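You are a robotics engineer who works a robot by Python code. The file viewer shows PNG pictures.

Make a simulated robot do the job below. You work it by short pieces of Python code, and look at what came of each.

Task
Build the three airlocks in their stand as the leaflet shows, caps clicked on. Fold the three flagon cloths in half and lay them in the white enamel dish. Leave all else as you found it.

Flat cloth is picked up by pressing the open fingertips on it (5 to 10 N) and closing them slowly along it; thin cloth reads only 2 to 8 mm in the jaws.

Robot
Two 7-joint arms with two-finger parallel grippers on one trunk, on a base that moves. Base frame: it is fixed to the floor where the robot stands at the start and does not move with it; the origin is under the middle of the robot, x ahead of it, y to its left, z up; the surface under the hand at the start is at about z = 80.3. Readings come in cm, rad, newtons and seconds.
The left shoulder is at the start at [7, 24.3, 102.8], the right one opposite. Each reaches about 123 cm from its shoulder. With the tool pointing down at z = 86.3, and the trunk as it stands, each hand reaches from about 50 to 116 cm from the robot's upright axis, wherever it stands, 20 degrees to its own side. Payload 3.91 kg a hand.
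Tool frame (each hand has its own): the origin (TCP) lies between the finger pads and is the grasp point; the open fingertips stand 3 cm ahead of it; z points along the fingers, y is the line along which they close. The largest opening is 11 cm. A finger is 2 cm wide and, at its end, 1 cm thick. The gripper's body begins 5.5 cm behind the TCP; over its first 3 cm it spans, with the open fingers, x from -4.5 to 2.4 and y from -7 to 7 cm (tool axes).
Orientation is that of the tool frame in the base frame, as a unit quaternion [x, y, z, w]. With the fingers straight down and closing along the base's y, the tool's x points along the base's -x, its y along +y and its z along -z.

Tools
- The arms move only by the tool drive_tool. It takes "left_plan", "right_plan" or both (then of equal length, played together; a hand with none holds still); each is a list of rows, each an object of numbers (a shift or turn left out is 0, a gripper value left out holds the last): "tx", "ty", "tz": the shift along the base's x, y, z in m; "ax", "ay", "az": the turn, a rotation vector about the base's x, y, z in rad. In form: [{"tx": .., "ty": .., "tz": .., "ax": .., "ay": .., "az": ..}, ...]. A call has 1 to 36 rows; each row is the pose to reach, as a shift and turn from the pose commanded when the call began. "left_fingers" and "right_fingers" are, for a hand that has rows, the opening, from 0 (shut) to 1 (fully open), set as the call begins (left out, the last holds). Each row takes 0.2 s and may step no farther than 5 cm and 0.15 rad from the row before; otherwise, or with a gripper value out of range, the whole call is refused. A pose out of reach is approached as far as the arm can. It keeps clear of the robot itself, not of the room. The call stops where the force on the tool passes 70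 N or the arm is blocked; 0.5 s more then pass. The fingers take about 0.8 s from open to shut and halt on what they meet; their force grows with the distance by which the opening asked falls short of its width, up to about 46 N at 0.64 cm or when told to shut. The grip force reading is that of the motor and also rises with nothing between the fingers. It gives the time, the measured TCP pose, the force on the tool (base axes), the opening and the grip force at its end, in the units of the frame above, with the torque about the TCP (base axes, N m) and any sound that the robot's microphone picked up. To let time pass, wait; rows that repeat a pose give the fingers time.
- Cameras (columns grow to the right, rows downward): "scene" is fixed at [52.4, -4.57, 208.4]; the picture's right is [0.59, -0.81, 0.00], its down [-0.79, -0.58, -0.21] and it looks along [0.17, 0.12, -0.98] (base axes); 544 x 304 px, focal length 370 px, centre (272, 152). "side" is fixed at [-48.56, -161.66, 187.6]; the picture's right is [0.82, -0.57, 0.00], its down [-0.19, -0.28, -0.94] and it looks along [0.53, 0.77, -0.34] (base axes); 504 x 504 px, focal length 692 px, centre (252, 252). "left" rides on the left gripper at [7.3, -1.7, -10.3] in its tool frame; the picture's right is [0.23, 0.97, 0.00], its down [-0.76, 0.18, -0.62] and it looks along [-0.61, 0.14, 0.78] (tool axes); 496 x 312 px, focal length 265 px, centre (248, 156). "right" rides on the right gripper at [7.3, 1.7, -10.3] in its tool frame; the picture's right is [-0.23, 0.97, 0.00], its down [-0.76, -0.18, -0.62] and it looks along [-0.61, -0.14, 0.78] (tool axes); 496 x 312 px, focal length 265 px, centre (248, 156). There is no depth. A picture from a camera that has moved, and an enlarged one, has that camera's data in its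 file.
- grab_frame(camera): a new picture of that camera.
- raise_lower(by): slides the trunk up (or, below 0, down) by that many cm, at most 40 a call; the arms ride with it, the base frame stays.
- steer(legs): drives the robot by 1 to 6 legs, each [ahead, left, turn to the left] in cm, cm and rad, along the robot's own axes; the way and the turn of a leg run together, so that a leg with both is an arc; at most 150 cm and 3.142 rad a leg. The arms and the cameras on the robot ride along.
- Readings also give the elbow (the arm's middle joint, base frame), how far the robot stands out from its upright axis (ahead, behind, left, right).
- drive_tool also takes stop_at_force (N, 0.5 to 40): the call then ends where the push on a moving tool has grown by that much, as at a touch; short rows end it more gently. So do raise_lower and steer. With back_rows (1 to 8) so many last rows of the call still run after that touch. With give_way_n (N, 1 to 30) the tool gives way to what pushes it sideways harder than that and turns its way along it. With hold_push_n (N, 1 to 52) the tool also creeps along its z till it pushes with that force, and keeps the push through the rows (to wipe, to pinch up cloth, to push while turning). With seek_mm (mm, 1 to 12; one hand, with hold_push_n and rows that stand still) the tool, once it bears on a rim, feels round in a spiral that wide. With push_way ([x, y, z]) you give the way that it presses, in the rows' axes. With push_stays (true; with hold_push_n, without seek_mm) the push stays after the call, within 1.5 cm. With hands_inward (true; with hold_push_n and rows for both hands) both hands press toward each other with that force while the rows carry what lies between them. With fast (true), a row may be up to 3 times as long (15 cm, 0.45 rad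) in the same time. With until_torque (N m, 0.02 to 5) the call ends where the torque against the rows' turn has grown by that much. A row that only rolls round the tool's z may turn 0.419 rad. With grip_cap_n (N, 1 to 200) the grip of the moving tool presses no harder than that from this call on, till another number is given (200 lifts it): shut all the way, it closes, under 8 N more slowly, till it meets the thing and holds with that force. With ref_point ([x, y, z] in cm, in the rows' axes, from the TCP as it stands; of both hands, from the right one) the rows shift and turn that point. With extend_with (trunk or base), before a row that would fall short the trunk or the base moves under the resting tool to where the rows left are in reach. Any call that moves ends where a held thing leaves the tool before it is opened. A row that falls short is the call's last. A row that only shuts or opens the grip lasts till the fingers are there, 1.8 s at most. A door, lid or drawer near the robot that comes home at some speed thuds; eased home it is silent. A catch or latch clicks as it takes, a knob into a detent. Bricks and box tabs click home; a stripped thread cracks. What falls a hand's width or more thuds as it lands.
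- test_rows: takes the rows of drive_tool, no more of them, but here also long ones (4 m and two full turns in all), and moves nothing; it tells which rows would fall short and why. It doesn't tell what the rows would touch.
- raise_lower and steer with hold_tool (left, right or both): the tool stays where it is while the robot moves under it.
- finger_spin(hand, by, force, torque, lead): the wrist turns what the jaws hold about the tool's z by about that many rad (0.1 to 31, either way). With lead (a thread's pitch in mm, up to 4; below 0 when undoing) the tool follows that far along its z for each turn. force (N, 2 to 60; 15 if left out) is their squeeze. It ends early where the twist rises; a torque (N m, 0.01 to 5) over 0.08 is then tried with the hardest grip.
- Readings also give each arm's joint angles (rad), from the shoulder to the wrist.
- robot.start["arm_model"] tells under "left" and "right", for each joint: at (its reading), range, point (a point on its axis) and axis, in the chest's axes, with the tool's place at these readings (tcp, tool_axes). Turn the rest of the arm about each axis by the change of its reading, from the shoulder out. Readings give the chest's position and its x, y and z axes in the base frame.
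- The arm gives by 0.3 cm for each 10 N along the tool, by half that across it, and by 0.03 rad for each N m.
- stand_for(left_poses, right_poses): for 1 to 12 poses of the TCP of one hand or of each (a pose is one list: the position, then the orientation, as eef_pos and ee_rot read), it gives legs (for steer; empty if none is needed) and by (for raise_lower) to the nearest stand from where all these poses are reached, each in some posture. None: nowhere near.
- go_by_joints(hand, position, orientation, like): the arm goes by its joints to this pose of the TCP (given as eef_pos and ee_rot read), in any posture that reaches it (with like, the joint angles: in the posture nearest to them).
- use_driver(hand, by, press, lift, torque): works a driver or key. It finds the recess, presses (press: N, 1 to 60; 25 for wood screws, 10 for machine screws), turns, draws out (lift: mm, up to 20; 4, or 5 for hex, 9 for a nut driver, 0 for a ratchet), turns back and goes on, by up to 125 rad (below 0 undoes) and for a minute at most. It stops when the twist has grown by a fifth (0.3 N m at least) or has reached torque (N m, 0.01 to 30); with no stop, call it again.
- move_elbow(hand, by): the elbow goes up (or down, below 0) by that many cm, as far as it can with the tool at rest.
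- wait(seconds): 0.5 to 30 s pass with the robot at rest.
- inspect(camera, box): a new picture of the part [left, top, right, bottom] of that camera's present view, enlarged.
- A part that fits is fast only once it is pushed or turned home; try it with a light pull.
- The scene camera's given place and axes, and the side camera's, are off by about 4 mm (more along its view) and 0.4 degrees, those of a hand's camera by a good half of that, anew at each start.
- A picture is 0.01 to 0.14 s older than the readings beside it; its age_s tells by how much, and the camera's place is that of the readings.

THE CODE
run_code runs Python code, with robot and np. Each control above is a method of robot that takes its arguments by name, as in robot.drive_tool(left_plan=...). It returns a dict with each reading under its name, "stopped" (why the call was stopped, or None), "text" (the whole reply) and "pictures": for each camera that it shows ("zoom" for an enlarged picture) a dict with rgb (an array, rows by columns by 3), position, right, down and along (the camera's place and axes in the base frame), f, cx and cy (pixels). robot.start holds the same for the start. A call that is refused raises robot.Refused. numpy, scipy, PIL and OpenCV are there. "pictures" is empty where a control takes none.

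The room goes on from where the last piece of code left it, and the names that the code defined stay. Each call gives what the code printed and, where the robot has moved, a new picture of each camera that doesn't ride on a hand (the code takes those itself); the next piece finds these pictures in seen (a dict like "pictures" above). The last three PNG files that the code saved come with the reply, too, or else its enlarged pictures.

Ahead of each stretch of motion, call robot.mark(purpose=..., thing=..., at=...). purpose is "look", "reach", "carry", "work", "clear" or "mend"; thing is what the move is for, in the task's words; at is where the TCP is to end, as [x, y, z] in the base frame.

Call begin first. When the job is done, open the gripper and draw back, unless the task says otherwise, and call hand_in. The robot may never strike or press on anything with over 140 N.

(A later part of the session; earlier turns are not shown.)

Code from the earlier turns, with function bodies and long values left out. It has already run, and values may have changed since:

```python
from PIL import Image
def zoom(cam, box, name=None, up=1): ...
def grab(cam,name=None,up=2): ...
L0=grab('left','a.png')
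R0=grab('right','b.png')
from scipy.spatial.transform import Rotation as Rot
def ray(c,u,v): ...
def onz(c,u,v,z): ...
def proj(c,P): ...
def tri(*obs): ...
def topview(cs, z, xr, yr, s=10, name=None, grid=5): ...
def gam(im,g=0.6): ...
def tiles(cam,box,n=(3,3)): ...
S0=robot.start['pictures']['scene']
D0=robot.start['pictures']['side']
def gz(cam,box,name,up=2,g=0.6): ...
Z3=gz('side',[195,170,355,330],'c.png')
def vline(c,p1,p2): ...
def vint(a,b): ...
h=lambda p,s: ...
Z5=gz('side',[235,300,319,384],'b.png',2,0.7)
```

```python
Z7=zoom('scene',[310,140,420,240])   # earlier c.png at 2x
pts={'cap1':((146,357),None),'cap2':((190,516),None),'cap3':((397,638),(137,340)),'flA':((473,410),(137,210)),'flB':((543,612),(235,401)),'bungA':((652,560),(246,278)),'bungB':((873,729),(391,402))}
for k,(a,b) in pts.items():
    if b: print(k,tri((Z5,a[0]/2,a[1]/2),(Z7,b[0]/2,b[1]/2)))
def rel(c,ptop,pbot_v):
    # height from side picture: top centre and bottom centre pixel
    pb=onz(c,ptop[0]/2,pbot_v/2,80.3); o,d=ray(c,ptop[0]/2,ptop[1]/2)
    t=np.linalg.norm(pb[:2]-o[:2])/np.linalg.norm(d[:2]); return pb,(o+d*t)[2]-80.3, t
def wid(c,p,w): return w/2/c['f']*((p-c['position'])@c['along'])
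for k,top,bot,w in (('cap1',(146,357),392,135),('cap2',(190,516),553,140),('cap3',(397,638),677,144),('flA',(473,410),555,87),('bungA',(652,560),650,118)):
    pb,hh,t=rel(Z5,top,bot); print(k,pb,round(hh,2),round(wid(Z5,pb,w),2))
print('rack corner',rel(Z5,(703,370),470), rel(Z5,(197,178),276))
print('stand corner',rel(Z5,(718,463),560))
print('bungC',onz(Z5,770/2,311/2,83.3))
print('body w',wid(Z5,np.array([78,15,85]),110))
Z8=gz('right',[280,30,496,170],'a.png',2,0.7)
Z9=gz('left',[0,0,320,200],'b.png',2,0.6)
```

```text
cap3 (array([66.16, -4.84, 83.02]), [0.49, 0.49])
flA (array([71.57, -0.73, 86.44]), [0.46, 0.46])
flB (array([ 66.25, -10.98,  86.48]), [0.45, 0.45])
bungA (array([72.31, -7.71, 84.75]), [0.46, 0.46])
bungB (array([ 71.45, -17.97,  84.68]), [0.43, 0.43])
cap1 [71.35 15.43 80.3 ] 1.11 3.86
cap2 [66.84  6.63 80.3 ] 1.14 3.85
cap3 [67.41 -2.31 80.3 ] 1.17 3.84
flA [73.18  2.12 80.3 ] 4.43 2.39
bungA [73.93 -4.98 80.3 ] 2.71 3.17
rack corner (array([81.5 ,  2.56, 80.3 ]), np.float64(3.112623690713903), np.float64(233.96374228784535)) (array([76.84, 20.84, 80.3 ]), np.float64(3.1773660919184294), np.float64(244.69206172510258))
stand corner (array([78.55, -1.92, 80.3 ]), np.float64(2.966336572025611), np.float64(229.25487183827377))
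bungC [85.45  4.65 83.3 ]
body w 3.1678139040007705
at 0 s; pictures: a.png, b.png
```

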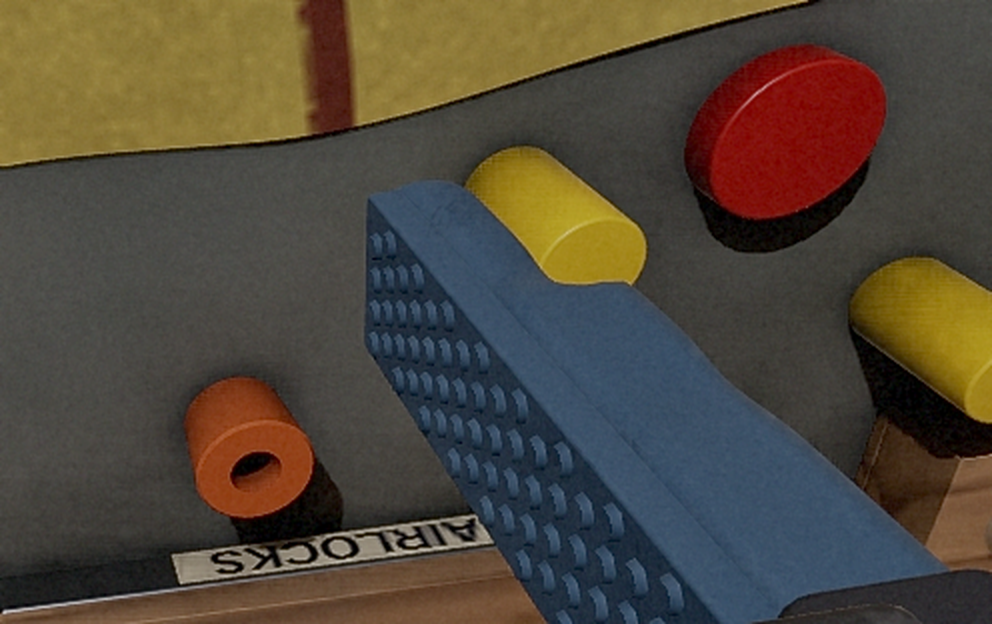

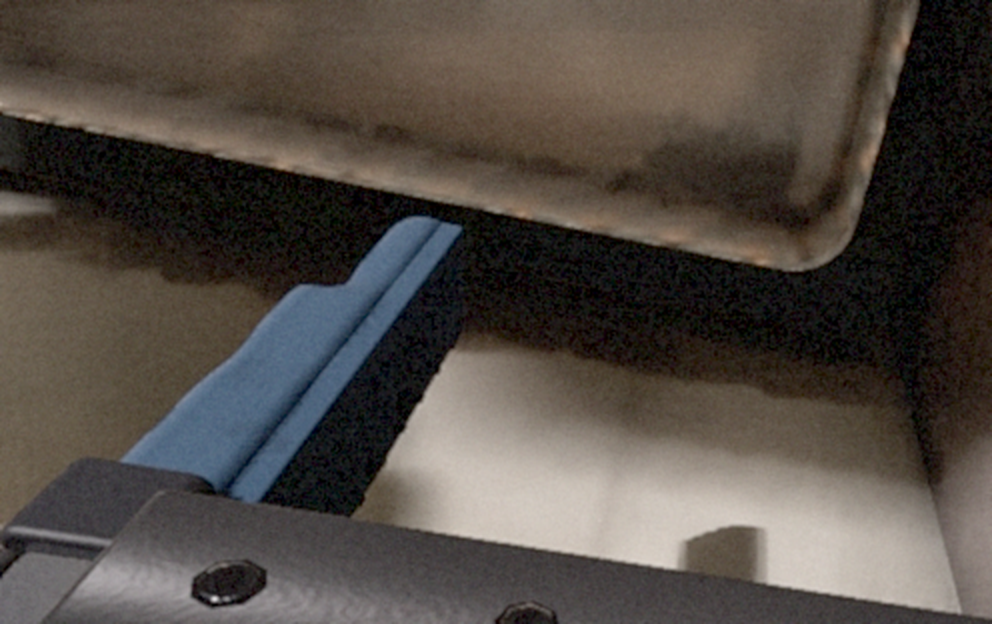

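```python
from scipy.optimize import least_squares
AM=robot.start['arm_model']
ST=dict(robot.start)
def chest_of(r): return np.array(r['chest position'],float), np.array(r['chest axes'],float).T
def fk(hand,q,ch):
    m=AM[hand];R=np.eye(3);t=np.zeros(3);P=[]
    for i in range(7):
        p=np.array(m['point'][i]);a=np.array(m['axis'][i]);a=a/np.linalg.norm(a)
        P.append(R@p+t)
        Ri=Rot.from_rotvec(a*(q[i]-m['at'][i])).as_matrix()
        t=R@(p-Ri@p)+t;R=R@Ri
    c,C=ch
    tcp=C@(R@np.array(m['tcp'])+t)+c
    return tcp,C@R@np.array(m['tool_axes']).T,np.array(P)@C.T+c
def swivel(hand,P):
    s,e,w=P[1],P[3],P[5];u=(w-s)/np.linalg.norm(w-s)
    up=np.array([0,0,1.])-u[2]*u;up/=np.linalg.norm(up)
    out=np.cross(up,u)*(1 if hand=='left' else -1)
    return np.arctan2((e-s)@up,(e-s)@out)
def ik(hand,p,R,ch,sw=None,q0=None):
    m=AM[hand];lo,hi=np.array(m['range']).T
    q0=np.array(m['at'] if q0 is None else q0)
    def f(q):
        t,Rr,P=fk(hand,q,ch)
        e=[*(t-p),*(30*Rot.from_matrix(Rr@R.T).as_rotvec())]
        if sw is not None: e.append(10*((swivel(hand,P)-sw+np.pi)%(2*np.pi)-np.pi))
        else: e+=list(0.05*(q-q0))
        return e
    s=least_squares(f,np.clip(q0,lo+1e-3,hi-1e-3),bounds=(lo,hi),max_nfev=60)
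    return s.x,np.linalg.norm(s.fun[:6])
BOX={'table':([36.3,-31.5,70],[95,57.5,80.3]),'shelf':([71.8,-11.8,119.8],[95,38,122]),'leaflet':([73,-8,121],[92,36,150]),
     'rack':([65.5,-130,0],[96,-32,170]),'wallL':([-100,77,0],[100,90,250]),'wallB':([94.5,-150,0],[110,100,250])}
def dbox(p,b): return np.linalg.norm(np.maximum(np.maximum(np.array(b[0])-p,p-np.array(b[1])),0),axis=-1)
def clear(P):
    t=np.linspace(0,1,20)[:,None]
    pts=np.vstack([P[1]+(P[3]-P[1])*t,P[3]+(P[5]-P[3])*t]);rad=np.r_[np.linspace(6,5.8,20),np.linspace(5.6,4.45,20)]
    return {k:round(float((dbox(pts,b)-rad).min()),1) for k,b in BOX.items()}
RD=np.diag([-1.,1,-1])
def Rz(a): return Rot.from_rotvec([0,0,a]).as_matrix()
def Ry(a): return Rot.from_rotvec([0,a,0]).as_matrix()
def Rx(a): return Rot.from_rotvec([a,0,0]).as_matrix()
ch0=chest_of(ST)
for hd in ('left','right'):
    t,R,P=fk(hd,ST[hd+'_joint angles'],ch0);print(hd,t,P[3],P[5],np.degrees(swivel(hd,P)),clear(P))
o,d=ray(D0,229,100);print('room corner',o+d*(94.5-o[0])/d[0])
print('dish',[onz(L0,u/2,v/2,83) for u,v in ((0,68),(520,178),(555,130),(592,0))])
for base in ((-15,20),(-18,22),(-18,27),(-20,20)):
    ch=(ch0[0]+[base[0],base[1],0],ch0[1]);print(base)
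    for nm,p in (('h3',[81,-22.2,95]),('h3low',[81,-22.2,87]),('h1',[81,-9.3,94.5]),('body',[78,16,92]),('bungC',[84,2,84])):
        for sw in (0,20,40):
            q,e=ik('right',np.array(p),RD,ch,np.radians(sw));c=clear(fk('right',q,ch)[2]);print('  ',nm,sw,round(e,2),q,c['rack'],c['shelf'])
```

```text
left [ 84.77  52.88 100.55] [ 59.73  11.93 105.26] [ 84.62  52.94 119.55] -167.57515335721848 {'table': 18.0, 'shelf': 0.3, 'leaflet': 2.1, 'rack': 38.5, 'wallL': 19.6, 'wallB': 5.4}
right [ 58.43 -23.95 100.22] [ 37.19 -68.56 110.85] [ 58.22 -23.91 119.22] -1.8957443029562238 {'table': 26.7, 'shelf': 13.8, 'leaflet': 17.3, 'rack': 5.5, 'wallL': 95.3, 'wallB': 31.8}
room corner [ 94.5   61.42 152.18]
dish [array([90.24, 29.57, 83.  ]), array([90.01, 55.1 , 83.  ]), array([87.08, 56.18, 83.  ]), array([81.17, 56.08, 83.  ])]
(-15, 20)
   h3 0 0.0 [ 1.71  0.74 -1.6   1.14 -1.5   1.67 -2.74] -0.5 7.5
   h3 20 0.0 [ 1.95  0.7  -2.06  1.14 -1.21  1.48 -2.78] 0.1 7.5
   h3 40 0.0 [ 2.12  0.58 -2.46  1.14 -0.91  1.31 -2.88] 1.7 7.5
   h3low 0 0.0 [ 1.61  0.76 -1.58  1.17 -1.55  1.6  -2.73] -0.7 12.8
   h3low 20 0.0 [ 1.85  0.71 -2.04  1.17 -1.26  1.4  -2.76] -0.2 12.8
   h3low 40 0.0 [ 2.04  0.6  -2.45  1.17 -0.95  1.22 -2.86] 1.3 11.8
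   h1 0 0.0 [ 1.69  0.64 -1.58  1.21 -1.5   1.67 -2.56] 7.4 1.8
   h1 20 0.0 [ 1.92  0.59 -2.    1.21 -1.22  1.47 -2.61] 8.3 1.1
   h1 40 0.0 [ 2.1   0.48 -2.39  1.21 -0.92  1.29 -2.71] 10.5 -0.7
   body 0 0.0 [ 1.65  0.37 -1.55  1.25 -1.51  1.64 -2.26] 18.5 4.3
   body 20 0.0 [ 1.86  0.34 -1.91  1.25 -1.24  1.44 -2.3 ] 20.2 3.1
   body 40 0.0 [ 2.04  0.24 -2.25  1.25 -0.93  1.25 -2.4 ] 24.0 1.5
   bungC 0 0.0 [ 1.57  0.47 -1.57  1.11 -1.57  1.57 -2.49] 13.2 12.0
   bungC 20 0.0 [ 1.77  0.43 -1.96  1.11 -1.27  1.38 -2.52] 14.1 9.3
   bungC 40 0.0 [ 1.93  0.34 -2.32  1.11 -0.96  1.21 -2.61] 16.7 6.7
(-18, 22)
   h3 0 0.0 [ 1.71  0.69 -1.6   1.   -1.51  1.67 -2.83] 1.1 7.5
   h3 20 0.0 [ 1.91  0.65 -2.04  1.   -1.21  1.5  -2.87] 1.7 7.5
   h3 40 0.0 [ 2.06  0.55 -2.44  1.   -0.89  1.35 -2.95] 3.0 7.5
   h3low 0 0.0 [ 1.61  0.71 -1.58  1.03 -1.55  1.6  -2.82] 0.9 12.8
   h3low 20 0.0 [ 1.82  0.67 -2.02  1.03 -1.25  1.42 -2.85] 1.3 12.8
   h3low 40 0.0 [ 1.98  0.57 -2.42  1.03 -0.93  1.27 -2.93] 2.6 11.6
   h1 0 0.0 [ 1.69  0.6  -1.58  1.09 -1.51  1.67 -2.65] 9.4 1.8
   h1 20 0.0 [ 1.89  0.56 -2.    1.09 -1.21  1.49 -2.69] 10.2 1.2
   h1 40 0.0 [ 2.05  0.46 -2.38  1.09 -0.9   1.32 -2.78] 12.1 -0.4
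   body 0 0.0 [ 1.65  0.35 -1.55  1.15 -1.52  1.64 -2.34] 21.9 4.3
   body 20 0.0 [ 1.84  0.32 -1.91  1.15 -1.23  1.45 -2.37] 23.4 3.3
   body 40 0.0 [ 2.01  0.23 -2.26  1.16 -0.92  1.28 -2.47] 26.8 1.9
   bungC 0 0.0 [ 1.57  0.43 -1.57  0.99 -1.57  1.57 -2.58] 16.3 12.1
   bungC 20 0.0 [ 1.74  0.4  -1.95  0.99 -1.26  1.4  -2.61] 17.0 9.8
   bungC 40 0.0 [ 1.89  0.31 -2.31  0.99 -0.94  1.25 -2.69] 19.2 7.6
(-18, 27)
   h3 0 0.0 [ 1.71  0.72 -1.61  0.95 -1.52  1.67 -2.91] 2.5 7.5
   h3 20 0.0 [ 1.9   0.68 -2.05  0.95 -1.21  1.51 -2.94] 3.0 7.5
   h3 40 0.39 [ 2.04  0.59 -2.42  0.96 -0.92  1.37 -3.  ] 4.1 7.1
   h3low 0 0.0 [ 1.61  0.73 -1.58  0.98 -1.55  1.6  -2.9 ] 2.3 12.8
   h3low 20 0.0 [ 1.81  0.7  -2.03  0.98 -1.25  1.43 -2.93] 2.7 12.7
   h3low 40 0.08 [ 1.97  0.6  -2.43  0.98 -0.93  1.28 -3.  ] 3.9 11.2
   h1 0 0.0 [ 1.7   0.64 -1.59  1.07 -1.51  1.67 -2.71] 11.0 1.8
   h1 20 0.0 [ 1.9   0.6  -2.01  1.07 -1.21  1.49 -2.75] 11.8 1.1
   h1 40 0.0 [ 2.06  0.5  -2.4   1.07 -0.9   1.33 -2.84] 13.4 -0.4
   body 0 0.0 [ 1.65  0.42 -1.56  1.19 -1.52  1.64 -2.37] 23.5 4.3
   body 20 0.0 [ 1.86  0.39 -1.93  1.19 -1.23  1.45 -2.41] 24.9 3.3
   body 40 0.0 [ 2.03  0.29 -2.28  1.19 -0.93  1.27 -2.51] 28.3 1.9
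   bungC 0 0.0 [ 1.57  0.48 -1.57  0.99 -1.57  1.57 -2.63] 17.9 12.1
   bungC 20 0.0 [ 1.75  0.45 -1.96  0.99 -1.26  1.4  -2.66] 18.6 9.8
   bungC 40 0.0 [ 1.89  0.37 -2.33  0.99 -0.94  1.25 -2.74] 20.7 7.7
(-20, 20)
   h3 0 0.0 [ 1.7   0.63 -1.6   0.93 -1.52  1.67 -2.84] 1.3 7.5
   h3 20 0.0 [ 1.88  0.6  -2.02  0.93 -1.21  1.52 -2.88] 1.9 7.5
   h3 40 0.0 [ 2.02  0.51 -2.41  0.93 -0.89  1.38 -2.96] 3.0 7.5
   h3low 0 0.0 [ 1.61  0.65 -1.58  0.96 -1.56  1.6  -2.83] 1.1 12.8
   h3low 20 0.0 [ 1.79  0.61 -2.    0.96 -1.25  1.44 -2.86] 1.6 12.8
   h3low 40 0.0 [ 1.94  0.52 -2.4   0.96 -0.92  1.29 -2.94] 2.7 11.7
   h1 0 0.0 [ 1.69  0.53 -1.58  1.01 -1.51  1.67 -2.67] 9.9 1.8
   h1 20 0.0 [ 1.87  0.5  -1.98  1.01 -1.21  1.5  -2.7 ] 10.7 1.3
   h1 40 0.0 [ 2.02  0.41 -2.35  1.01 -0.9   1.35 -2.79] 12.4 -0.2
   body 0 0.0 [ 1.65  0.29 -1.55  1.06 -1.53  1.65 -2.37] 23.4 4.3
   body 20 0.0 [ 1.82  0.26 -1.9   1.06 -1.23  1.47 -2.41] 24.7 3.5
   body 40 0.0 [ 1.97  0.18 -2.24  1.06 -0.91  1.31 -2.49] 27.7 2.2
   bungC 0 0.0 [ 1.57  0.36 -1.57  0.88 -1.57  1.57 -2.62] 17.4 12.1
   bungC 20 0.0 [ 1.72  0.33 -1.94  0.88 -1.25  1.42 -2.64] 18.0 10.1
   bungC 40 0.0 [ 1.85  0.26 -2.3   0.88 -0.93  1.28 -2.71] 20.0 8.3
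at 0 s; pictures: none, as the robot has not moved
```

```python
for u,v in ((580,230),(618,395)):
    o,d=ray(L0,u/2,v/2);print('corner L',o+d*(95-o[0])/d[0])
Z10=gz('scene',[0,120,230,304],'a.png',2,0.5)
Z11=gz('side',[0,0,260,300],'b.png',2,0.8)
Z12=gz('scene',[0,0,260,160],'c.png',2,0.9)
for p in ((300,470),(200,590),(90,700)): print(onz(S0,p[0]/2.5,p[1]/2.5,0))
```

```text
corner L [95.   60.89 77.76]
corner L [95.   60.74 93.12]
[20.32 78.1   0.  ]
[-12.62  78.44   0.  ]
[-43.68  81.92   0.  ]
at 0 s; pictures: a.png, b.png, c.png
```

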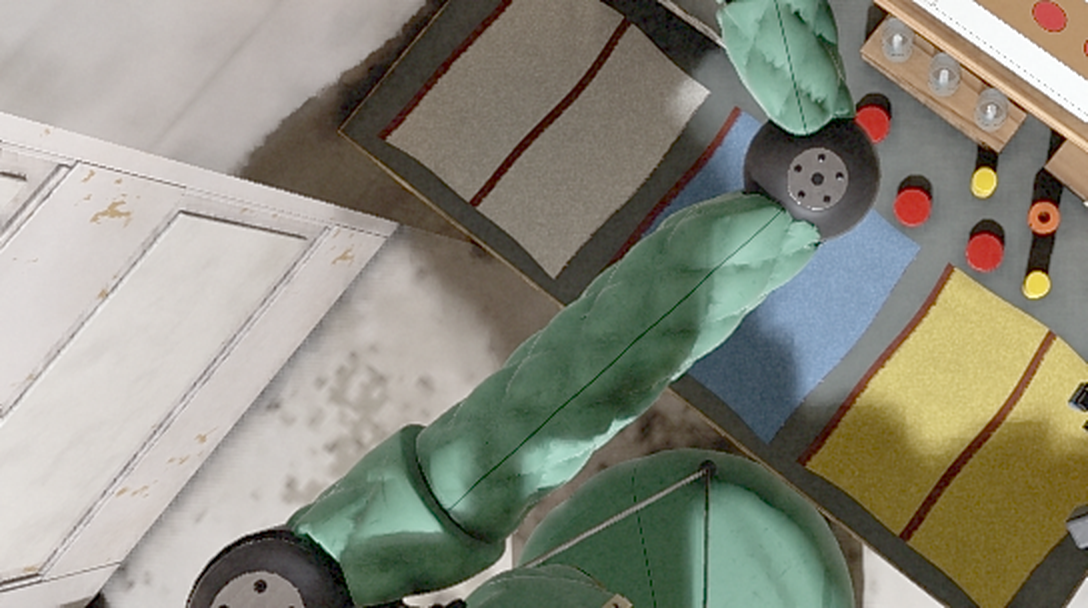

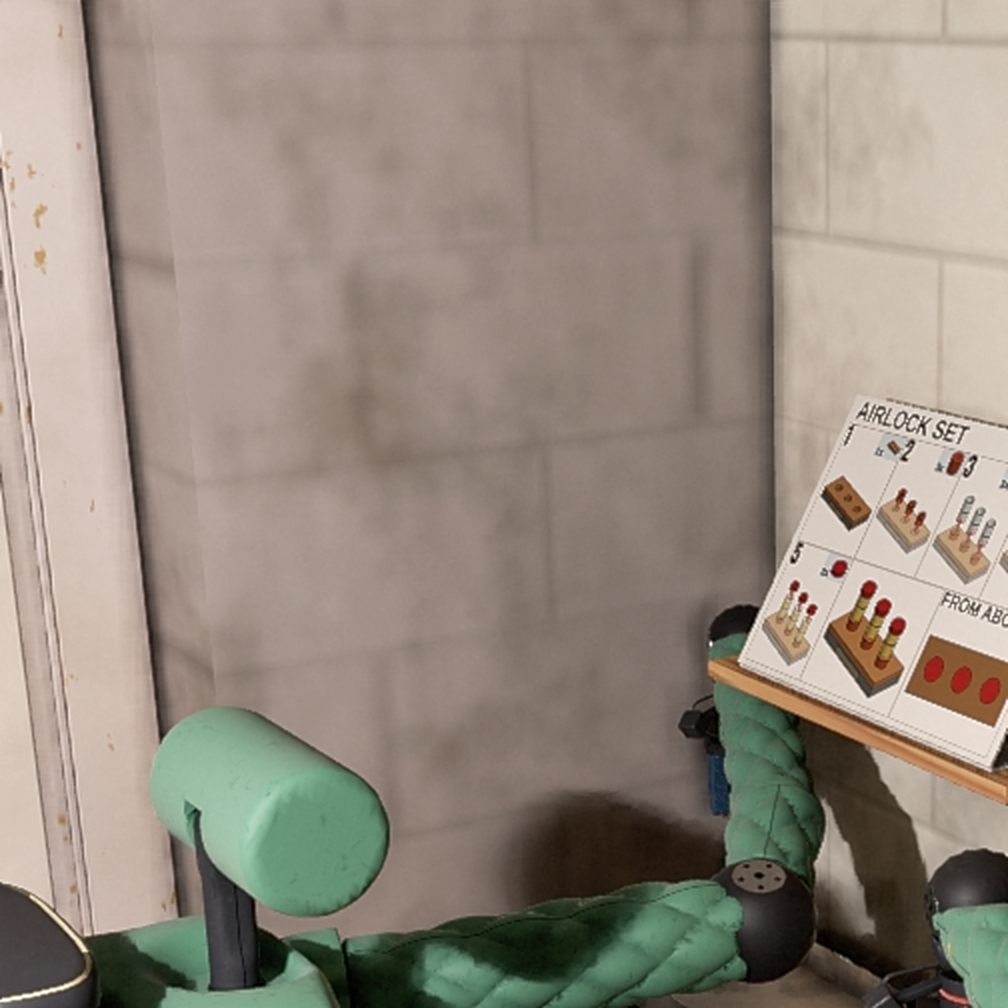

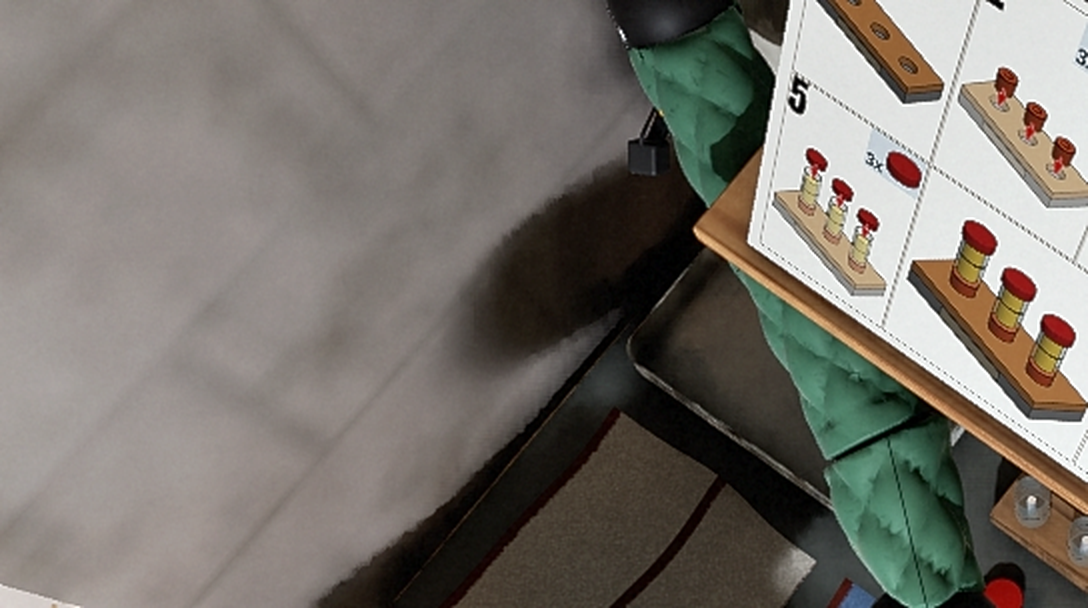

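```python
BOX['wallL']=([24.5,60.6,0],[100,90,250]);BOX['door']=([-100,76,0],[30,90,250])
print('post R/S',vint(vline(R0,(378/2,126/2),(275/2,432/2)),vline(S0,h((950,622),2.5),h((1360,690),2.5))))
for hd in ('left','right'):
    # make the model agree with the told pose at the start
    c,C=ch0
    AM[hd]['tcp']=list(C.T@(np.array(ST[hd+'_eef_pos'])-c)); AM[hd]['tool_axes']=(C.T@Rot.from_quat(ST[hd+'_ee_rot']).as_matrix()).T.tolist()
def chest(bx,by,dz,th=0): return (np.array([bx,by,0])+Rz(th)@(ch0[0]+[0.39,0.05,dz]),Rz(th)@ch0[1])
QD={'right':np.array([0.7,0.2,-0.5,1.4,-0.3,1.6,0.0]),'left':np.array([0.7,0.2,-0.5,1.4,-0.3,1.6,0.0])}
def sweep(hand,p,R,ch,q0,sws,need=2.0):
    out=[];q=q0
    for sw in sws:
        q,e=ik(hand,np.array(p,float),R,ch,np.radians(sw),q)
        P=fk(hand,q,ch)[2];c=clear(P);k=min(c,key=c.get)
        ok=e<0.05 and abs((np.degrees(swivel(hand,P))-sw+180)%360-180)<2
        out.append((sw,ok,k,c[k],q.copy()))
    return out
ch=chest(0,0,38)
for o in sweep('right',[59.5,-24.2,99.5],RD,ch,np.array(AM['right']['at']),range(0,-121,-15)): print(o)
for o in sweep('left',[82,47,90],RD,ch,np.array(AM['left']['at']),range(-170,-30,15)): print(o)
```

```text
post R/S [ 67.28 -34.51]
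(0, np.True_, 'rack', 5.5, array([ 1.17,  1.01, -1.57,  2.17, -1.95,  1.41, -1.95]))
(-15, np.True_, 'rack', 5.8, array([ 0.78,  0.96, -1.11,  2.17, -2.05,  1.63, -2.05]))
(-30, np.True_, 'rack', 6.1, array([ 0.49,  0.83, -0.74,  2.17, -2.18,  1.83, -2.18]))
(-45, np.False_, 'rack', 6.3, array([ 0.32,  0.65, -0.5 ,  2.17, -2.34,  2.01, -2.33]))
(-60, np.False_, 'rack', 6.2, array([ 0.27,  0.61, -0.43,  2.17, -2.39,  2.01, -2.39]))
(-75, np.False_, 'rack', 6.3, array([ 0.22,  0.55, -0.36,  2.18, -2.46,  2.01, -2.47]))
(-90, np.False_, 'rack', 6.7, array([ 0.15,  0.45, -0.27,  2.18, -2.57,  2.01, -2.58]))
(-105, np.False_, 'rack', 7.9, array([ 0.06,  0.21, -0.1 ,  2.19, -2.86,  2.01, -2.88]))
(-120, np.False_, 'rack', 7.6, array([ 0.05,  0.18, -0.07,  2.19, -2.86,  2.01, -2.91]))
(-170, np.False_, 'shelf', 1.6, array([ 1.13, -0.4 ,  1.51,  1.44, -1.17, -1.41, -1.06]))
(-155, np.True_, 'shelf', 4.5, array([ 0.95, -0.38,  1.24,  1.45, -0.99, -1.56, -0.98]))
(-140, np.True_, 'shelf', 6.3, array([ 0.8 , -0.3 ,  0.98,  1.45, -0.79, -1.7 , -0.86]))
(-125, np.True_, 'shelf', 7.6, array([ 0.67, -0.19,  0.75,  1.45, -0.57, -1.82, -0.72]))
(-110, np.True_, 'shelf', 8.5, array([ 0.56, -0.06,  0.53,  1.45, -0.34, -1.89, -0.55]))
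(-95, np.True_, 'wallL', 8.9, array([ 0.49,  0.09,  0.33,  1.45, -0.08, -1.93, -0.37]))
(-80, np.True_, 'wallL', 8.9, array([ 0.46,  0.25,  0.14,  1.45,  0.18, -1.92, -0.17]))
(-65, np.True_, 'wallL', 8.8, array([ 0.45,  0.42, -0.06,  1.45,  0.43, -1.87,  0.01]))
(-50, np.True_, 'wallL', 1.6, array([ 0.48,  0.58, -0.28,  1.45,  0.66, -1.78,  0.17]))
(-35, np.True_, 'wallL', -4.4, array([ 0.56,  0.73, -0.53,  1.45,  0.87, -1.65,  0.3 ]))
at 0 s; pictures: none, as the robot has not moved
```

```python
BOX['rack']=([66,-130,0],[96,-33,170])
KP={'h3hi':[81,-22.2,95],'h3lo':[81,-22.2,86.5],'h1hi':[81,-9.3,94.3],'body1':[78,16,93],'bungB':[71.5,-18,84.3],'bungC':[84,2,84.3],'cap1':[70.5,12.5,83.5]}
def window(hand,p,R,ch,need=1.0):
    q0={'right':np.array([1.3,0.7,-1.6,1.3,-1.8,1.5,-2.3]),'left':np.array([1.3,0.6,-1.6,1.3,1.7,-1.5,0.8])}[hand]
    s=''
    for sw,ok,k,c,q in sweep(hand,p,R,ch,q0,range(30,-151,-15)):
        s+=('.' if not ok else ('O' if c>=2.5 else 'o' if c>=need else k[0] if k!='wallL' else 'W'))
    return s
print('swivel 30..-150 step 15')
import time;t0=time.time()
for hand,cfgs in (('left',[(0,0,0),(0,0,20),(0,0,35),(-8,0,20)]),('right',[(0,0,35),(0,12,35),(-8,12,30)])):
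    for cfg in cfgs:
        ch=chest(*cfg);print(hand,cfg,{k:window(hand,p,RD,ch) for k,p in KP.items()})
print(time.time()-t0)
```

```text
swivel 30..-150 step 15
left (0, 0, 0) {'h3hi': 'ssoOO........', 'h3lo': 'oOOOO........', 'h1hi': 'ssoo.........', 'body1': 'sWWW.........', 'bungB': 'OOOOt........', 'bungC': 'OOOOt........', 'cap1': 'oWWWt........'}
left (0, 0, 20) {'h3hi': 'sssoOO.......', 'h3lo': 'ssOOOOO......', 'h1hi': 'sssooo.......', 'body1': 'sWWWo........', 'bungB': 'oOOOOO.......', 'bungC': 'soOOOO.......', 'cap1': 'OWWWot.......'}
left (0, 0, 35) {'h3hi': 'sssssoOOO....', 'h3lo': 'ssoOOOOOO....', 'h1hi': 'lsssoooo.o...', 'body1': 'ssWWOOO......', 'bungB': 'soOOOOOOOO...', 'bungC': 'ssOOOOOOOO...', 'cap1': 'OoWWOOOOOO...'}
left (-8, 0, 20) {'h3hi': 'ssssoOO......', 'h3lo': 'oOOOOOOOO....', 'h1hi': 'sssooo.......', 'body1': 'ssWoOO.......', 'bungB': 'OOOOOOo......', 'bungC': 'oOOOOOOttt...', 'cap1': 'OoWoOo.......'}
right (0, 0, 35) {'h3hi': 'rrrrrrr......', 'h3lo': 'rrrrrrr......', 'h1hi': 'rrrrroo......', 'body1': 'sssoOOOO.....', 'bungB': 'rrrrOOO......', 'bungC': 'srroOOO......', 'cap1': 'orOOOOO......'}
right (0, 12, 35) {'h3hi': 'rrrrrro......', 'h3lo': 'rrrrrrO......', 'h1hi': 'sssoooo......', 'body1': 'sssoOOO......', 'bungB': 'rooOOOO......', 'bungC': 'ssOOOOO......', 'cap1': 'oOOOOOO......'}
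right (-8, 12, 30) {'h3hi': 'rrrrrrO......', 'h3lo': 'rrrrroO......', 'h1hi': 'sssoooo......', 'body1': 'sssoOOO......', 'bungB': 'OOOOOOOO.....', 'bungC': 'sOOOOOO......', 'cap1': 'OOOOOOO......'}
9.796014308929443
at 0 s; pictures: none, as the robot has not moved
```

```python
from scipy.spatial.transform import Slerp
from scipy.interpolate import PchipInterpolator
LOG=[]
def upd(r,show=True):
    for k,v in r.items():
        if k not in('pictures','text'): ST[k]=v
    LOG.append({k:v for k,v in r.items() if k!='pictures'})
    if show: status(r)
    return r
def pos(hd): return np.array(ST[hd+'_eef_pos'],float)
def rot(hd): return Rot.from_quat(ST[hd+'_ee_rot']).as_matrix()
def status(r=None,hands=('left','right')):
    print('t',ST['time_s'],'stopped:',ST.get('stopped'),'chest',ST['chest position'])
    for hd in hands:
        P=fk(hd,ST[hd+'_joint angles'],chest_of(ST))[2];c=clear(P);ks=sorted(c,key=c.get)[:2]
        print(' ',hd,pos(hd),'rv',np.round(Rot.from_matrix(rot(hd)@RD.T).as_rotvec(),3).tolist(),'F',ST[hd+'_wrist_force'],'gap',ST[hd+'_finger_gap'],'gf',ST[hd+'_grip_force'],'q',ST[hd+'_joint angles'],'elb',ST[hd+'_elbow'],'sw %.0f'%np.degrees(swivel(hd,P)),{k:c[k] for k in ks})
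    if r is not None:
        ex=[l for l in r['text'].split('\n') if not any(l.startswith(s) for s in('time_s','left_','right_','trunk','robot x','stands','chest'))]
        if ex: print('  >>',' | '.join(ex))
def path(p0,R0_,wps,R1=None,step=3.5,rstep=0.11,n=None,rspan=(0,1)):
    W=np.array([p0]+[np.array(w,float) for w in wps]);R1=R0_ if R1 is None else R1
    d=np.r_[0,np.cumsum(np.maximum(np.linalg.norm(np.diff(W,axis=0),axis=1),1e-4))]
    f=PchipInterpolator(d/d[-1],W) if len(W)>2 else (lambda s:W[0]+(W[1]-W[0])*np.asarray(s)[:,None])
    ang=Rot.from_matrix(R1@R0_.T).magnitude()
    sl=Slerp([0,1],Rot.from_matrix([R0_,R1]))
    m=n or max(2,int(np.ceil(max(d[-1]/step,ang/rstep/(rspan[1]-rspan[0]))*1.25)))
    while True:
        t=np.arange(1,m+1)/m;s=0.5*t+0.5*(0.5-0.5*np.cos(np.pi*t))
        Ps=f(s);Rs=sl(np.clip((s-rspan[0])/(rspan[1]-rspan[0]),0,1))
        ok=np.linalg.norm(np.diff(np.vstack([p0,Ps]),axis=0),axis=1).max()<4.9 and max((Rs[i]*(Rs[i-1] if i else Rot.from_matrix(R0_)).inv()).magnitude() for i in range(m))<0.147
        if ok or n: return [(Ps[i],Rs[i].as_matrix()) for i in range(m)]
        m+=1
CMD={hd:(pos(hd),rot(hd)) for hd in('left','right')}
def rows(hd,poses):
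    p0,R0_=CMD[hd];out=[]
    for p,R in poses:
        t=(p-p0)/100;a=Rot.from_matrix(R@R0_.T).as_rotvec()
        out.append(dict(tx=float(t[0]),ty=float(t[1]),tz=float(t[2]),ax=float(a[0]),ay=float(a[1]),az=float(a[2])))
    return out
def sync(*hs):
    for hd in hs or('left','right'): CMD[hd]=(pos(hd),rot(hd))
def drive(plans,gaps={},show=True,**kw):
    a={}
    for hd,ps in plans.items():
        a[hd+'_plan']=rows(hd,ps)
        if hd in gaps: a[hd+'_fingers']=float(np.clip(gaps[hd]/11.,0,1))
    r=robot.drive_tool(**a,**kw);upd(r,False)
    for hd,ps in plans.items():
        if r['stopped'] or 'hold_push_n' in kw or np.linalg.norm(pos(hd)-ps[-1][0])>0.4: CMD[hd]=(pos(hd),ps[-1][1] if Rot.from_matrix(rot(hd)@ps[-1][1].T).magnitude()<0.03 else rot(hd))
        else: CMD[hd]=ps[-1]
    if show: status(r,tuple(plans))
    return r
def go(hd,wps,R=None,gap=None,step=3.5,n=None,rspan=(0,1),show=True,**kw):
    return drive({hd:path(*CMD[hd],wps,R,step=step,n=n,rspan=rspan)},{} if gap is None else {hd:gap},show=show,**kw)
def mark(p,t,at): robot.mark(purpose=p,thing=t,at=[round(float(x),1) for x in at])
def jac(hd,q,ch):
    t,R,_=fk(hd,q,ch);J=np.zeros((6,7))
    for i in range(7):
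        dq=np.array(q,float);dq[i]+=1e-5;t2,R2,_=fk(hd,dq,ch)
        J[:3,i]=(t2-t)/1e-5;J[3:,i]=Rot.from_matrix(R2@R.T).as_rotvec()/1e-5
    return J
def simulate(hd,poses,q=None,chs=None):
    q=np.array(ST[hd+'_joint angles'] if q is None else q,float);lo,hi=np.array(AM[hd]['range']).T;out=[]
    for i,(p,R) in enumerate(poses):
        ch=chest_of(ST) if chs is None else chs[i]
        for it in range(8):
            t,Rr,P=fk(hd,q,ch);e=np.r_[p-t,Rot.from_matrix(R@Rr.T).as_rotvec()]
            J=jac(hd,q,ch);dq=np.linalg.pinv(J)@e
            bad=(q+dq<lo+.02)|(q+dq>hi-.02)
            if bad.any(): J[:,bad]=0;dq=np.linalg.pinv(J,1e-4)@e
            q=q+dq*min(1,0.1/max(abs(dq).max(),1e-9))
        P=fk(hd,q,ch)[2];out.append((q.copy(),np.degrees(swivel(hd,P)),P[3],clear(P)))
    return out
pl=path(*CMD['left'],[[84,48.5,89]],RD)
for o in simulate('left',pl): print(o)
mark('reach','bungs of the airlocks',[84,48.5,89])
r=drive({'left':pl})
print(r['text'])
```

```text
(array([ 1.58, -0.31,  1.29,  1.42, -1.53, -1.85, -1.11]), np.float64(-167.6200048519994), array([ 59.56,  11.05, 104.29]), {'table': 17.5, 'shelf': 1.5, 'leaflet': 3.3, 'rack': 38.7, 'wallL': 3.8, 'wallB': 5.7, 'door': 45.8})
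(array([ 1.55, -0.34,  1.3 ,  1.46, -1.51, -1.83, -1.11]), np.float64(-167.68111506748536), array([ 59.23,   9.74, 102.88]), {'table': 16.7, 'shelf': 3.2, 'leaflet': 4.9, 'rack': 37.5, 'wallL': 4.7, 'wallB': 6.1, 'door': 45.8})
(array([ 1.52, -0.36,  1.31,  1.49, -1.5 , -1.81, -1.11]), np.float64(-167.79005487571203), array([ 58.79,   8.31, 101.31]), {'table': 15.2, 'shelf': 5.3, 'leaflet': 6.9, 'rack': 36.1, 'wallL': 5.8, 'wallB': 6.6, 'door': 45.8})
(array([ 1.42, -0.37,  1.22,  1.52, -1.4 , -1.86, -1.11]), np.float64(-161.80001576085144), array([58.36,  8.08, 96.57]), {'table': 10.5, 'shelf': 7.9, 'leaflet': 9.6, 'rack': 36.0, 'wallL': 6.8, 'wallB': 7.0, 'door': 45.8})
(array([ 1.36, -0.37,  1.16,  1.54, -1.34, -1.89, -1.1 ]), np.float64(-158.08279915510306), array([57.9 ,  8.07, 93.57]), {'table': 7.5, 'shelf': 9.4, 'leaflet': 11.2, 'rack': 36.1, 'wallL': 7.4, 'wallB': 7.3, 'door': 45.8})
t 1.3 stopped: stopped in row 1 (left hand): the arm was blocked (forearm on something outside); the commanded pose is now the measured one chest [1.27, -0.05, 102.82]
  left [85.71 52.64 98.53] rv [-0.01, 0.014, -0.002] F [-0.3, 0.3, 0.1] gap 11.0 gf 0.2 q [1.742, -0.323, 1.525, 1.407, -1.712, -1.705, -1.098] elb [58.7, 10.6, 111.9] sw 179 {'shelf': -1.1, 'leaflet': 0.3}
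  >> left joints allow a turn about the tool's z of: [1.92, -4.014] | the left forearm leant on something, up to 69 N | hardest press of base, trunk or arm so far: 68 N | stops so far: 1 | stopped in row 1 (left hand): the arm was blocked (forearm on something outside); the commanded pose is now the measured one
time_s: 1.3
left_eef_pos: [85.71, 52.64, 98.53]
left_ee_rot: [0.001, 1.0, -0.005, -0.007]
left_wrist_force: [-0.3, 0.3, 0.1]
left_moment: [-0.04, -0.03, 0.0]
left_finger_gap: 11.0
left_grip_force: 0.2
left_joint angles: [1.742, -0.323, 1.525, 1.407, -1.712, -1.705, -1.098]
left_elbow: [58.7, 10.6, 111.9]
right_eef_pos: [59.49, -24.12, 99.39]
right_ee_rot: [0.0, 1.0, 0.0, -0.001]
right_wrist_force: [-0.3, 0.1, 0.0]
right_moment: [-0.01, -0.05, 0.0]
right_finger_gap: 11.0
right_grip_force: 0.1
right_joint angles: [1.82, 1.03, -1.503, 2.208, -1.307, 1.716, -1.941]
right_elbow: [37.0, -68.7, 110.8]
left joints allow a turn about the tool's z of: [1.92, -4.014]
the left forearm leant on something, up to 69 N
trunk travel left (down, up): [-47.1, 46.9]
robot x, y, heading: [-0.37, -0.03, -0.003]
stands out: [92.0, 27.0, 60.0, 77.0]
chest position: [1.27, -0.05, 102.82]
chest axes: [[0.9999, 0.0001, -0.0122], [-0.0001, 1.0, 0.0007], [0.0122, -0.0007, 0.9999]]
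hardest press of base, trunk or arm so far: 68 N
stops so far: 1
stopped in row 1 (left hand): the arm was blocked (forearm on something outside); the commanded pose is now the measured one
at 1 s; hardest press of base, trunk or arm so far: 68 N; pictures: scene, side
```

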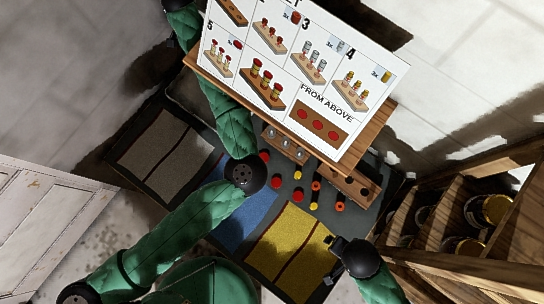

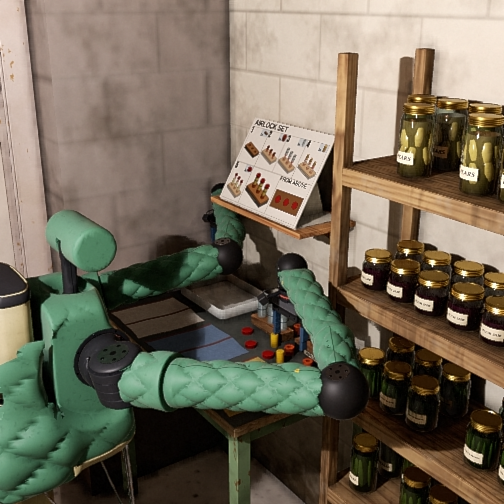

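```python
Zb=zoom('scene',[190,0,430,170],'a.png')
c0=chest_of(ST)
q=np.array(ST['left_joint angles'])
for dz in (0,-6,-10):
    ch=(c0[0]+[0,0,dz],c0[1])
    print(dz,[(o[0],bool(o[1]),o[2],o[3]) for o in sweep('left',pos('left')+[0,0,dz],RD,ch,q,range(190,110,-10))])
for o in sweep('left',pos('left'),RD,c0,q,range(200,110,-10)): print(o[0],o[4])
for pl in ([dict(tz=-.1)],[dict(tx=-.2,tz=-.1)],[dict(tx=-.2,ty=-.2,tz=-.1)],[dict(tx=-.14,ty=-.7,tz=-.1)]):
    print(robot.test_rows(left_plan=pl)['text'])
```

```text
0 [(190, True, 'shelf', 0.9), (180, True, 'shelf', -0.8), (170, True, 'shelf', -2.7), (160, True, 'shelf', -4.8), (150, True, 'shelf', -4.9), (140, True, 'shelf', -3.3), (130, True, 'shelf', -1.5), (120, True, 'shelf', 0.4)]
-6 [(190, True, 'wallL', 3.3), (180, True, 'wallL', 3.3), (170, True, 'shelf', 3.3), (160, True, 'shelf', 1.0), (150, True, 'shelf', -1.1), (140, True, 'shelf', -2.6), (130, True, 'shelf', -3.2), (120, True, 'shelf', -1.6)]
-10 [(190, True, 'wallL', 3.3), (180, True, 'wallL', 3.3), (170, True, 'wallL', 3.3), (160, True, 'wallL', 3.3), (150, True, 'shelf', 2.8), (140, True, 'shelf', 1.0), (130, True, 'shelf', -0.0), (120, True, 'shelf', -0.2)]
200 [ 1.5  -0.28  1.16  1.42 -1.43 -1.94 -1.1 ]
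190 [ 1.61 -0.31  1.33  1.42 -1.56 -1.82 -1.11]
180 [ 1.73 -0.33  1.5   1.42 -1.69 -1.7  -1.1 ]
170 [ 1.84 -0.33  1.68  1.42 -1.81 -1.59 -1.08]
160 [ 1.95 -0.31  1.85  1.42 -1.94 -1.48 -1.05]
150 [ 2.06 -0.27  2.01  1.42 -2.08 -1.37 -0.99]
140 [ 2.16 -0.21  2.17  1.42 -2.23 -1.27 -0.93]
130 [ 2.24 -0.15  2.32  1.42 -2.38 -1.18 -0.84]
120 [ 2.32 -0.07  2.47  1.42 -2.55 -1.11 -0.74]
every row is in reach
every row is in reach
left hand would fall short: row 1 (row 1: the arm would meet the robot's body; short by 12.3 cm and 0.0 rad; another posture of the arm reaches the last pose; with extend_with the robot looks for a place from which the rows are in reach)
left hand would fall short: row 1 (row 1: the arm would meet the robot's body; short by 56.2 cm and 0.0 rad; another posture of the arm reaches the last pose; with extend_with the robot looks for a place from which the rows are in reach)
at 1 s; hardest press of base, trunk or arm so far: 68 N; pictures: scene, side, a.png
```

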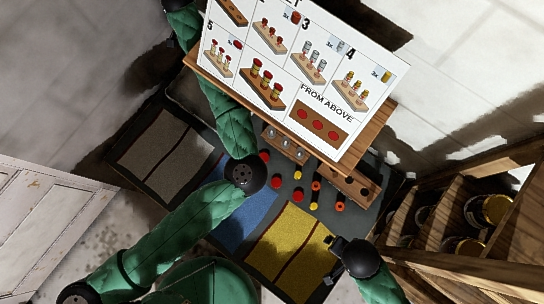

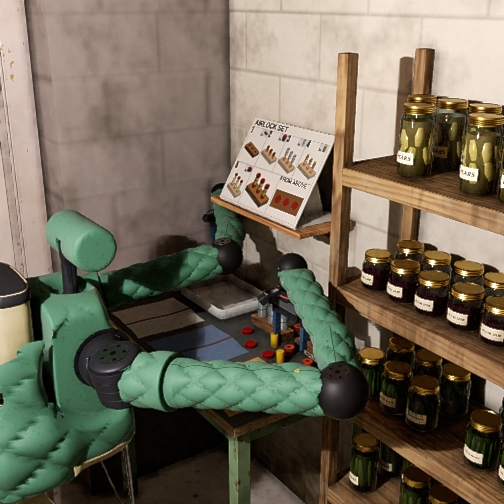

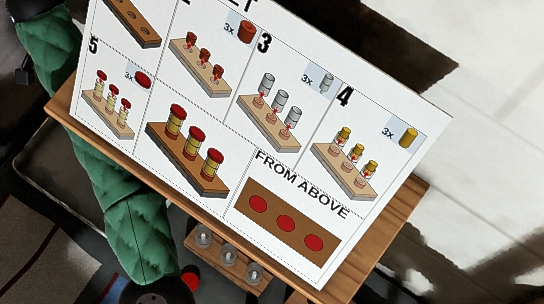

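```python
def margin(hd,q):
    lo,hi=np.array(AM[hd]['range']).T;m=np.minimum(q-lo,hi-q);return round(float(m.min()),2),int(m.argmin())+1
def window(hand,p,R,ch,need=1.0,sws=range(30,-91,-15)):
    q0={'right':np.array([1.3,0.7,-1.6,1.3,-1.8,1.5,-2.3]),'left':np.array([1.3,0.6,-1.6,1.3,1.7,-1.5,0.8])}[hand]
    s=''
    for sw,ok,k,c,q in sweep(hand,p,R,ch,q0,sws):
        m=margin(hand,q)
        s+=('.' if not ok else (k[0] if k!='wallL' else 'W') if c<need else str(m[1]) if m[0]<0.3 else 'O' if c>=2.5 else 'o')
    return s
print('swivel 30..-90')
for cfg in [(-15,-6,12),(-15,-6,20),(-15,-10,15),(-12,-10,15)]:
    ch=chest(*cfg);print(cfg,{k:window('left',p,RD,ch) for k,p in KP.items()})
c0=chest_of(ST)
qa,_=ik('left',pos('left'),RD,c0,np.radians(-158),ST['left_joint angles']);print(qa,fk('left',qa,c0)[2][3])
for leg in ((-15,-6),(-15,-10)):
    print(leg,[min(clear(fk('left',qa,(c0[0]+[leg[0]*s,leg[1]*s,0],c0[1]))[2]).items(),key=lambda t:t[1]) for s in np.linspace(0,1,6)])
    print('  up',[min(clear(fk('left',qa,(c0[0]+[leg[0],leg[1],z],c0[1]))[2]).items(),key=lambda t:t[1]) for z in (5,10,15,20)])
```

```text
swivel 30..-90
(-15, -6, 12) {'h3hi': 'ssso666..', 'h3lo': 'OOOO66662', 'h1hi': 'ssso66...', 'body1': 'soo66....', 'bungB': 'OOOO66...', 'bungC': 'OOOO666t.', 'cap1': 'OOOO6t...'}
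(-15, -6, 20) {'h3hi': 'ssss66662', 'h3lo': 'OOOOO6622', 'h1hi': 'ssso666..', 'body1': 'ssoO66...', 'bungB': 'OOOOO666.', 'bungC': 'OOOOO6666', 'cap1': 'OOOO66...'}
(-15, -10, 15) {'h3hi': 'ssso666..', 'h3lo': 'OOOOO6666', 'h1hi': 'ssso66...', 'body1': 'ssoO66...', 'bungB': 'OOOO66...', 'bungC': 'OOOOO666t', 'cap1': 'OOOO66...'}
(-12, -10, 15) {'h3hi': 'ssso66...', 'h3lo': 'OOOO6666.', 'h1hi': 'ssso66...', 'body1': 'ssoO6....', 'bungB': 'OOOO66...', 'bungC': 'OOOO666..', 'cap1': 'OOOO66...'}
[ 1.48 -0.27  1.13  1.42 -1.4  -1.96 -1.1 ] [60.19 13.31 99.67]
(-15, -6) [('shelf', 2.9), ('shelf', 2.4), ('shelf', 1.9), ('shelf', 1.6), ('shelf', 2.0), ('shelf', 3.0)]
  up [('shelf', 2.0), ('shelf', 2.9), ('leaflet', 4.0), ('leaflet', 4.0)]
(-15, -10) [('shelf', 2.9), ('shelf', 2.1), ('shelf', 1.3), ('shelf', 0.5), ('shelf', 0.2), ('shelf', 0.6)]
  up [('shelf', 0.0), ('shelf', 2.0), ('leaflet', 2.1), ('leaflet', 2.1)]
at 1 s; hardest press of base, trunk or arm so far: 68 N; pictures: none, as the robot has not moved
```

```python
mark('mend','left forearm off the shelf',pos('left'))
r=upd(robot.move_elbow(hand='left',by=-10));sync()
```

```text
t 2.5 stopped: None chest [1.05, -0.21, 102.47]
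  left [85.71 52.58 98.63] rv [-0.008, 0.012, -0.002] F [-0.3, 0.0, 0.1] gap 11.0 gf 0.1 q [1.524, -0.274, 1.189, 1.4, -1.456, -1.937, -1.096] elb [60.0, 12.9, 101.5] sw -162 {'shelf': 2.4, 'wallL': 3.1}
  right [ 59.48 -24.17  99.33] rv [0.002, 0.002, 0.0] F [-0.1, 0.2, 0.0] gap 11.0 gf 0.0 q [1.822, 1.025, -1.499, 2.201, -1.304, 1.719, -1.941] elb [37.2, -68.6, 110.6] sw -2 {'rack': 6.3, 'shelf': 13.8}
  >> the left forearm leant on something, up to 15 N | hardest press of base, trunk or arm so far: 68 N | stops so far: 1
at 3 s; hardest press of base, trunk or arm so far: 68 N; pictures: scene, side
```

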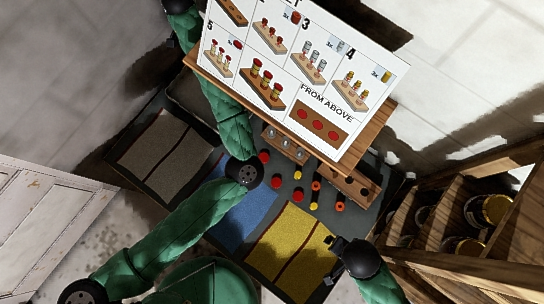

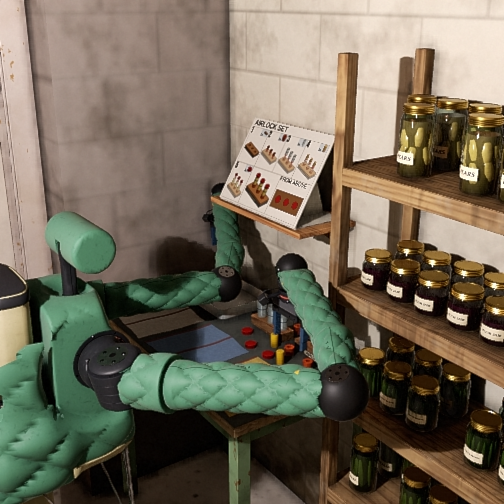

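```python
mark('reach','stand for the airlocks',pos('left')+[-16,-5,0])
r=upd(robot.steer(legs=[[-16,-5,0]]));sync();print(ST['robot x, y, heading'])
c0=chest_of(ST);q=ST['left_joint angles']
print('  up',[min(clear(fk('left',q,(c0[0]+[0,0,z],c0[1]))[2]).items(),key=lambda t:t[1]) for z in (0,2,4,6,8,10,12,15)])
L1=grab('left','a.png');R1=grab('right','b.png')
```

```text
t 4.6 stopped: None chest [-14.91, -5.2, 102.47]
  left [69.79 47.62 98.58] rv [-0.008, 0.014, -0.002] F [0.0, -0.3, 0.2] gap 11.0 gf 0.0 q [1.525, -0.274, 1.19, 1.398, -1.456, -1.937, -1.096] elb [44.1, 8.0, 101.5] sw -162 {'shelf': 4.1, 'leaflet': 6.6}
  right [ 43.56 -29.14  99.31] rv [0.002, 0.002, 0.0] F [0.0, 0.3, -0.5] gap 11.0 gf 0.1 q [1.82, 1.025, -1.501, 2.199, -1.304, 1.719, -1.941] elb [21.3, -73.5, 110.6] sw -2 {'rack': 19.4, 'shelf': 29.6}
  >> hardest press of base, trunk or arm so far: 68 N | stops so far: 1
[-16.22, -4.82, -0.0]
  up [('shelf', 4.1), ('shelf', 3.4), ('shelf', 3.2), ('shelf', 3.2), ('shelf', 3.4), ('shelf', 4.0), ('shelf', 4.9), ('leaflet', 5.3)]
at 5 s; hardest press of base, trunk or arm so far: 68 N; pictures: scene, side, a.png, b.png
```

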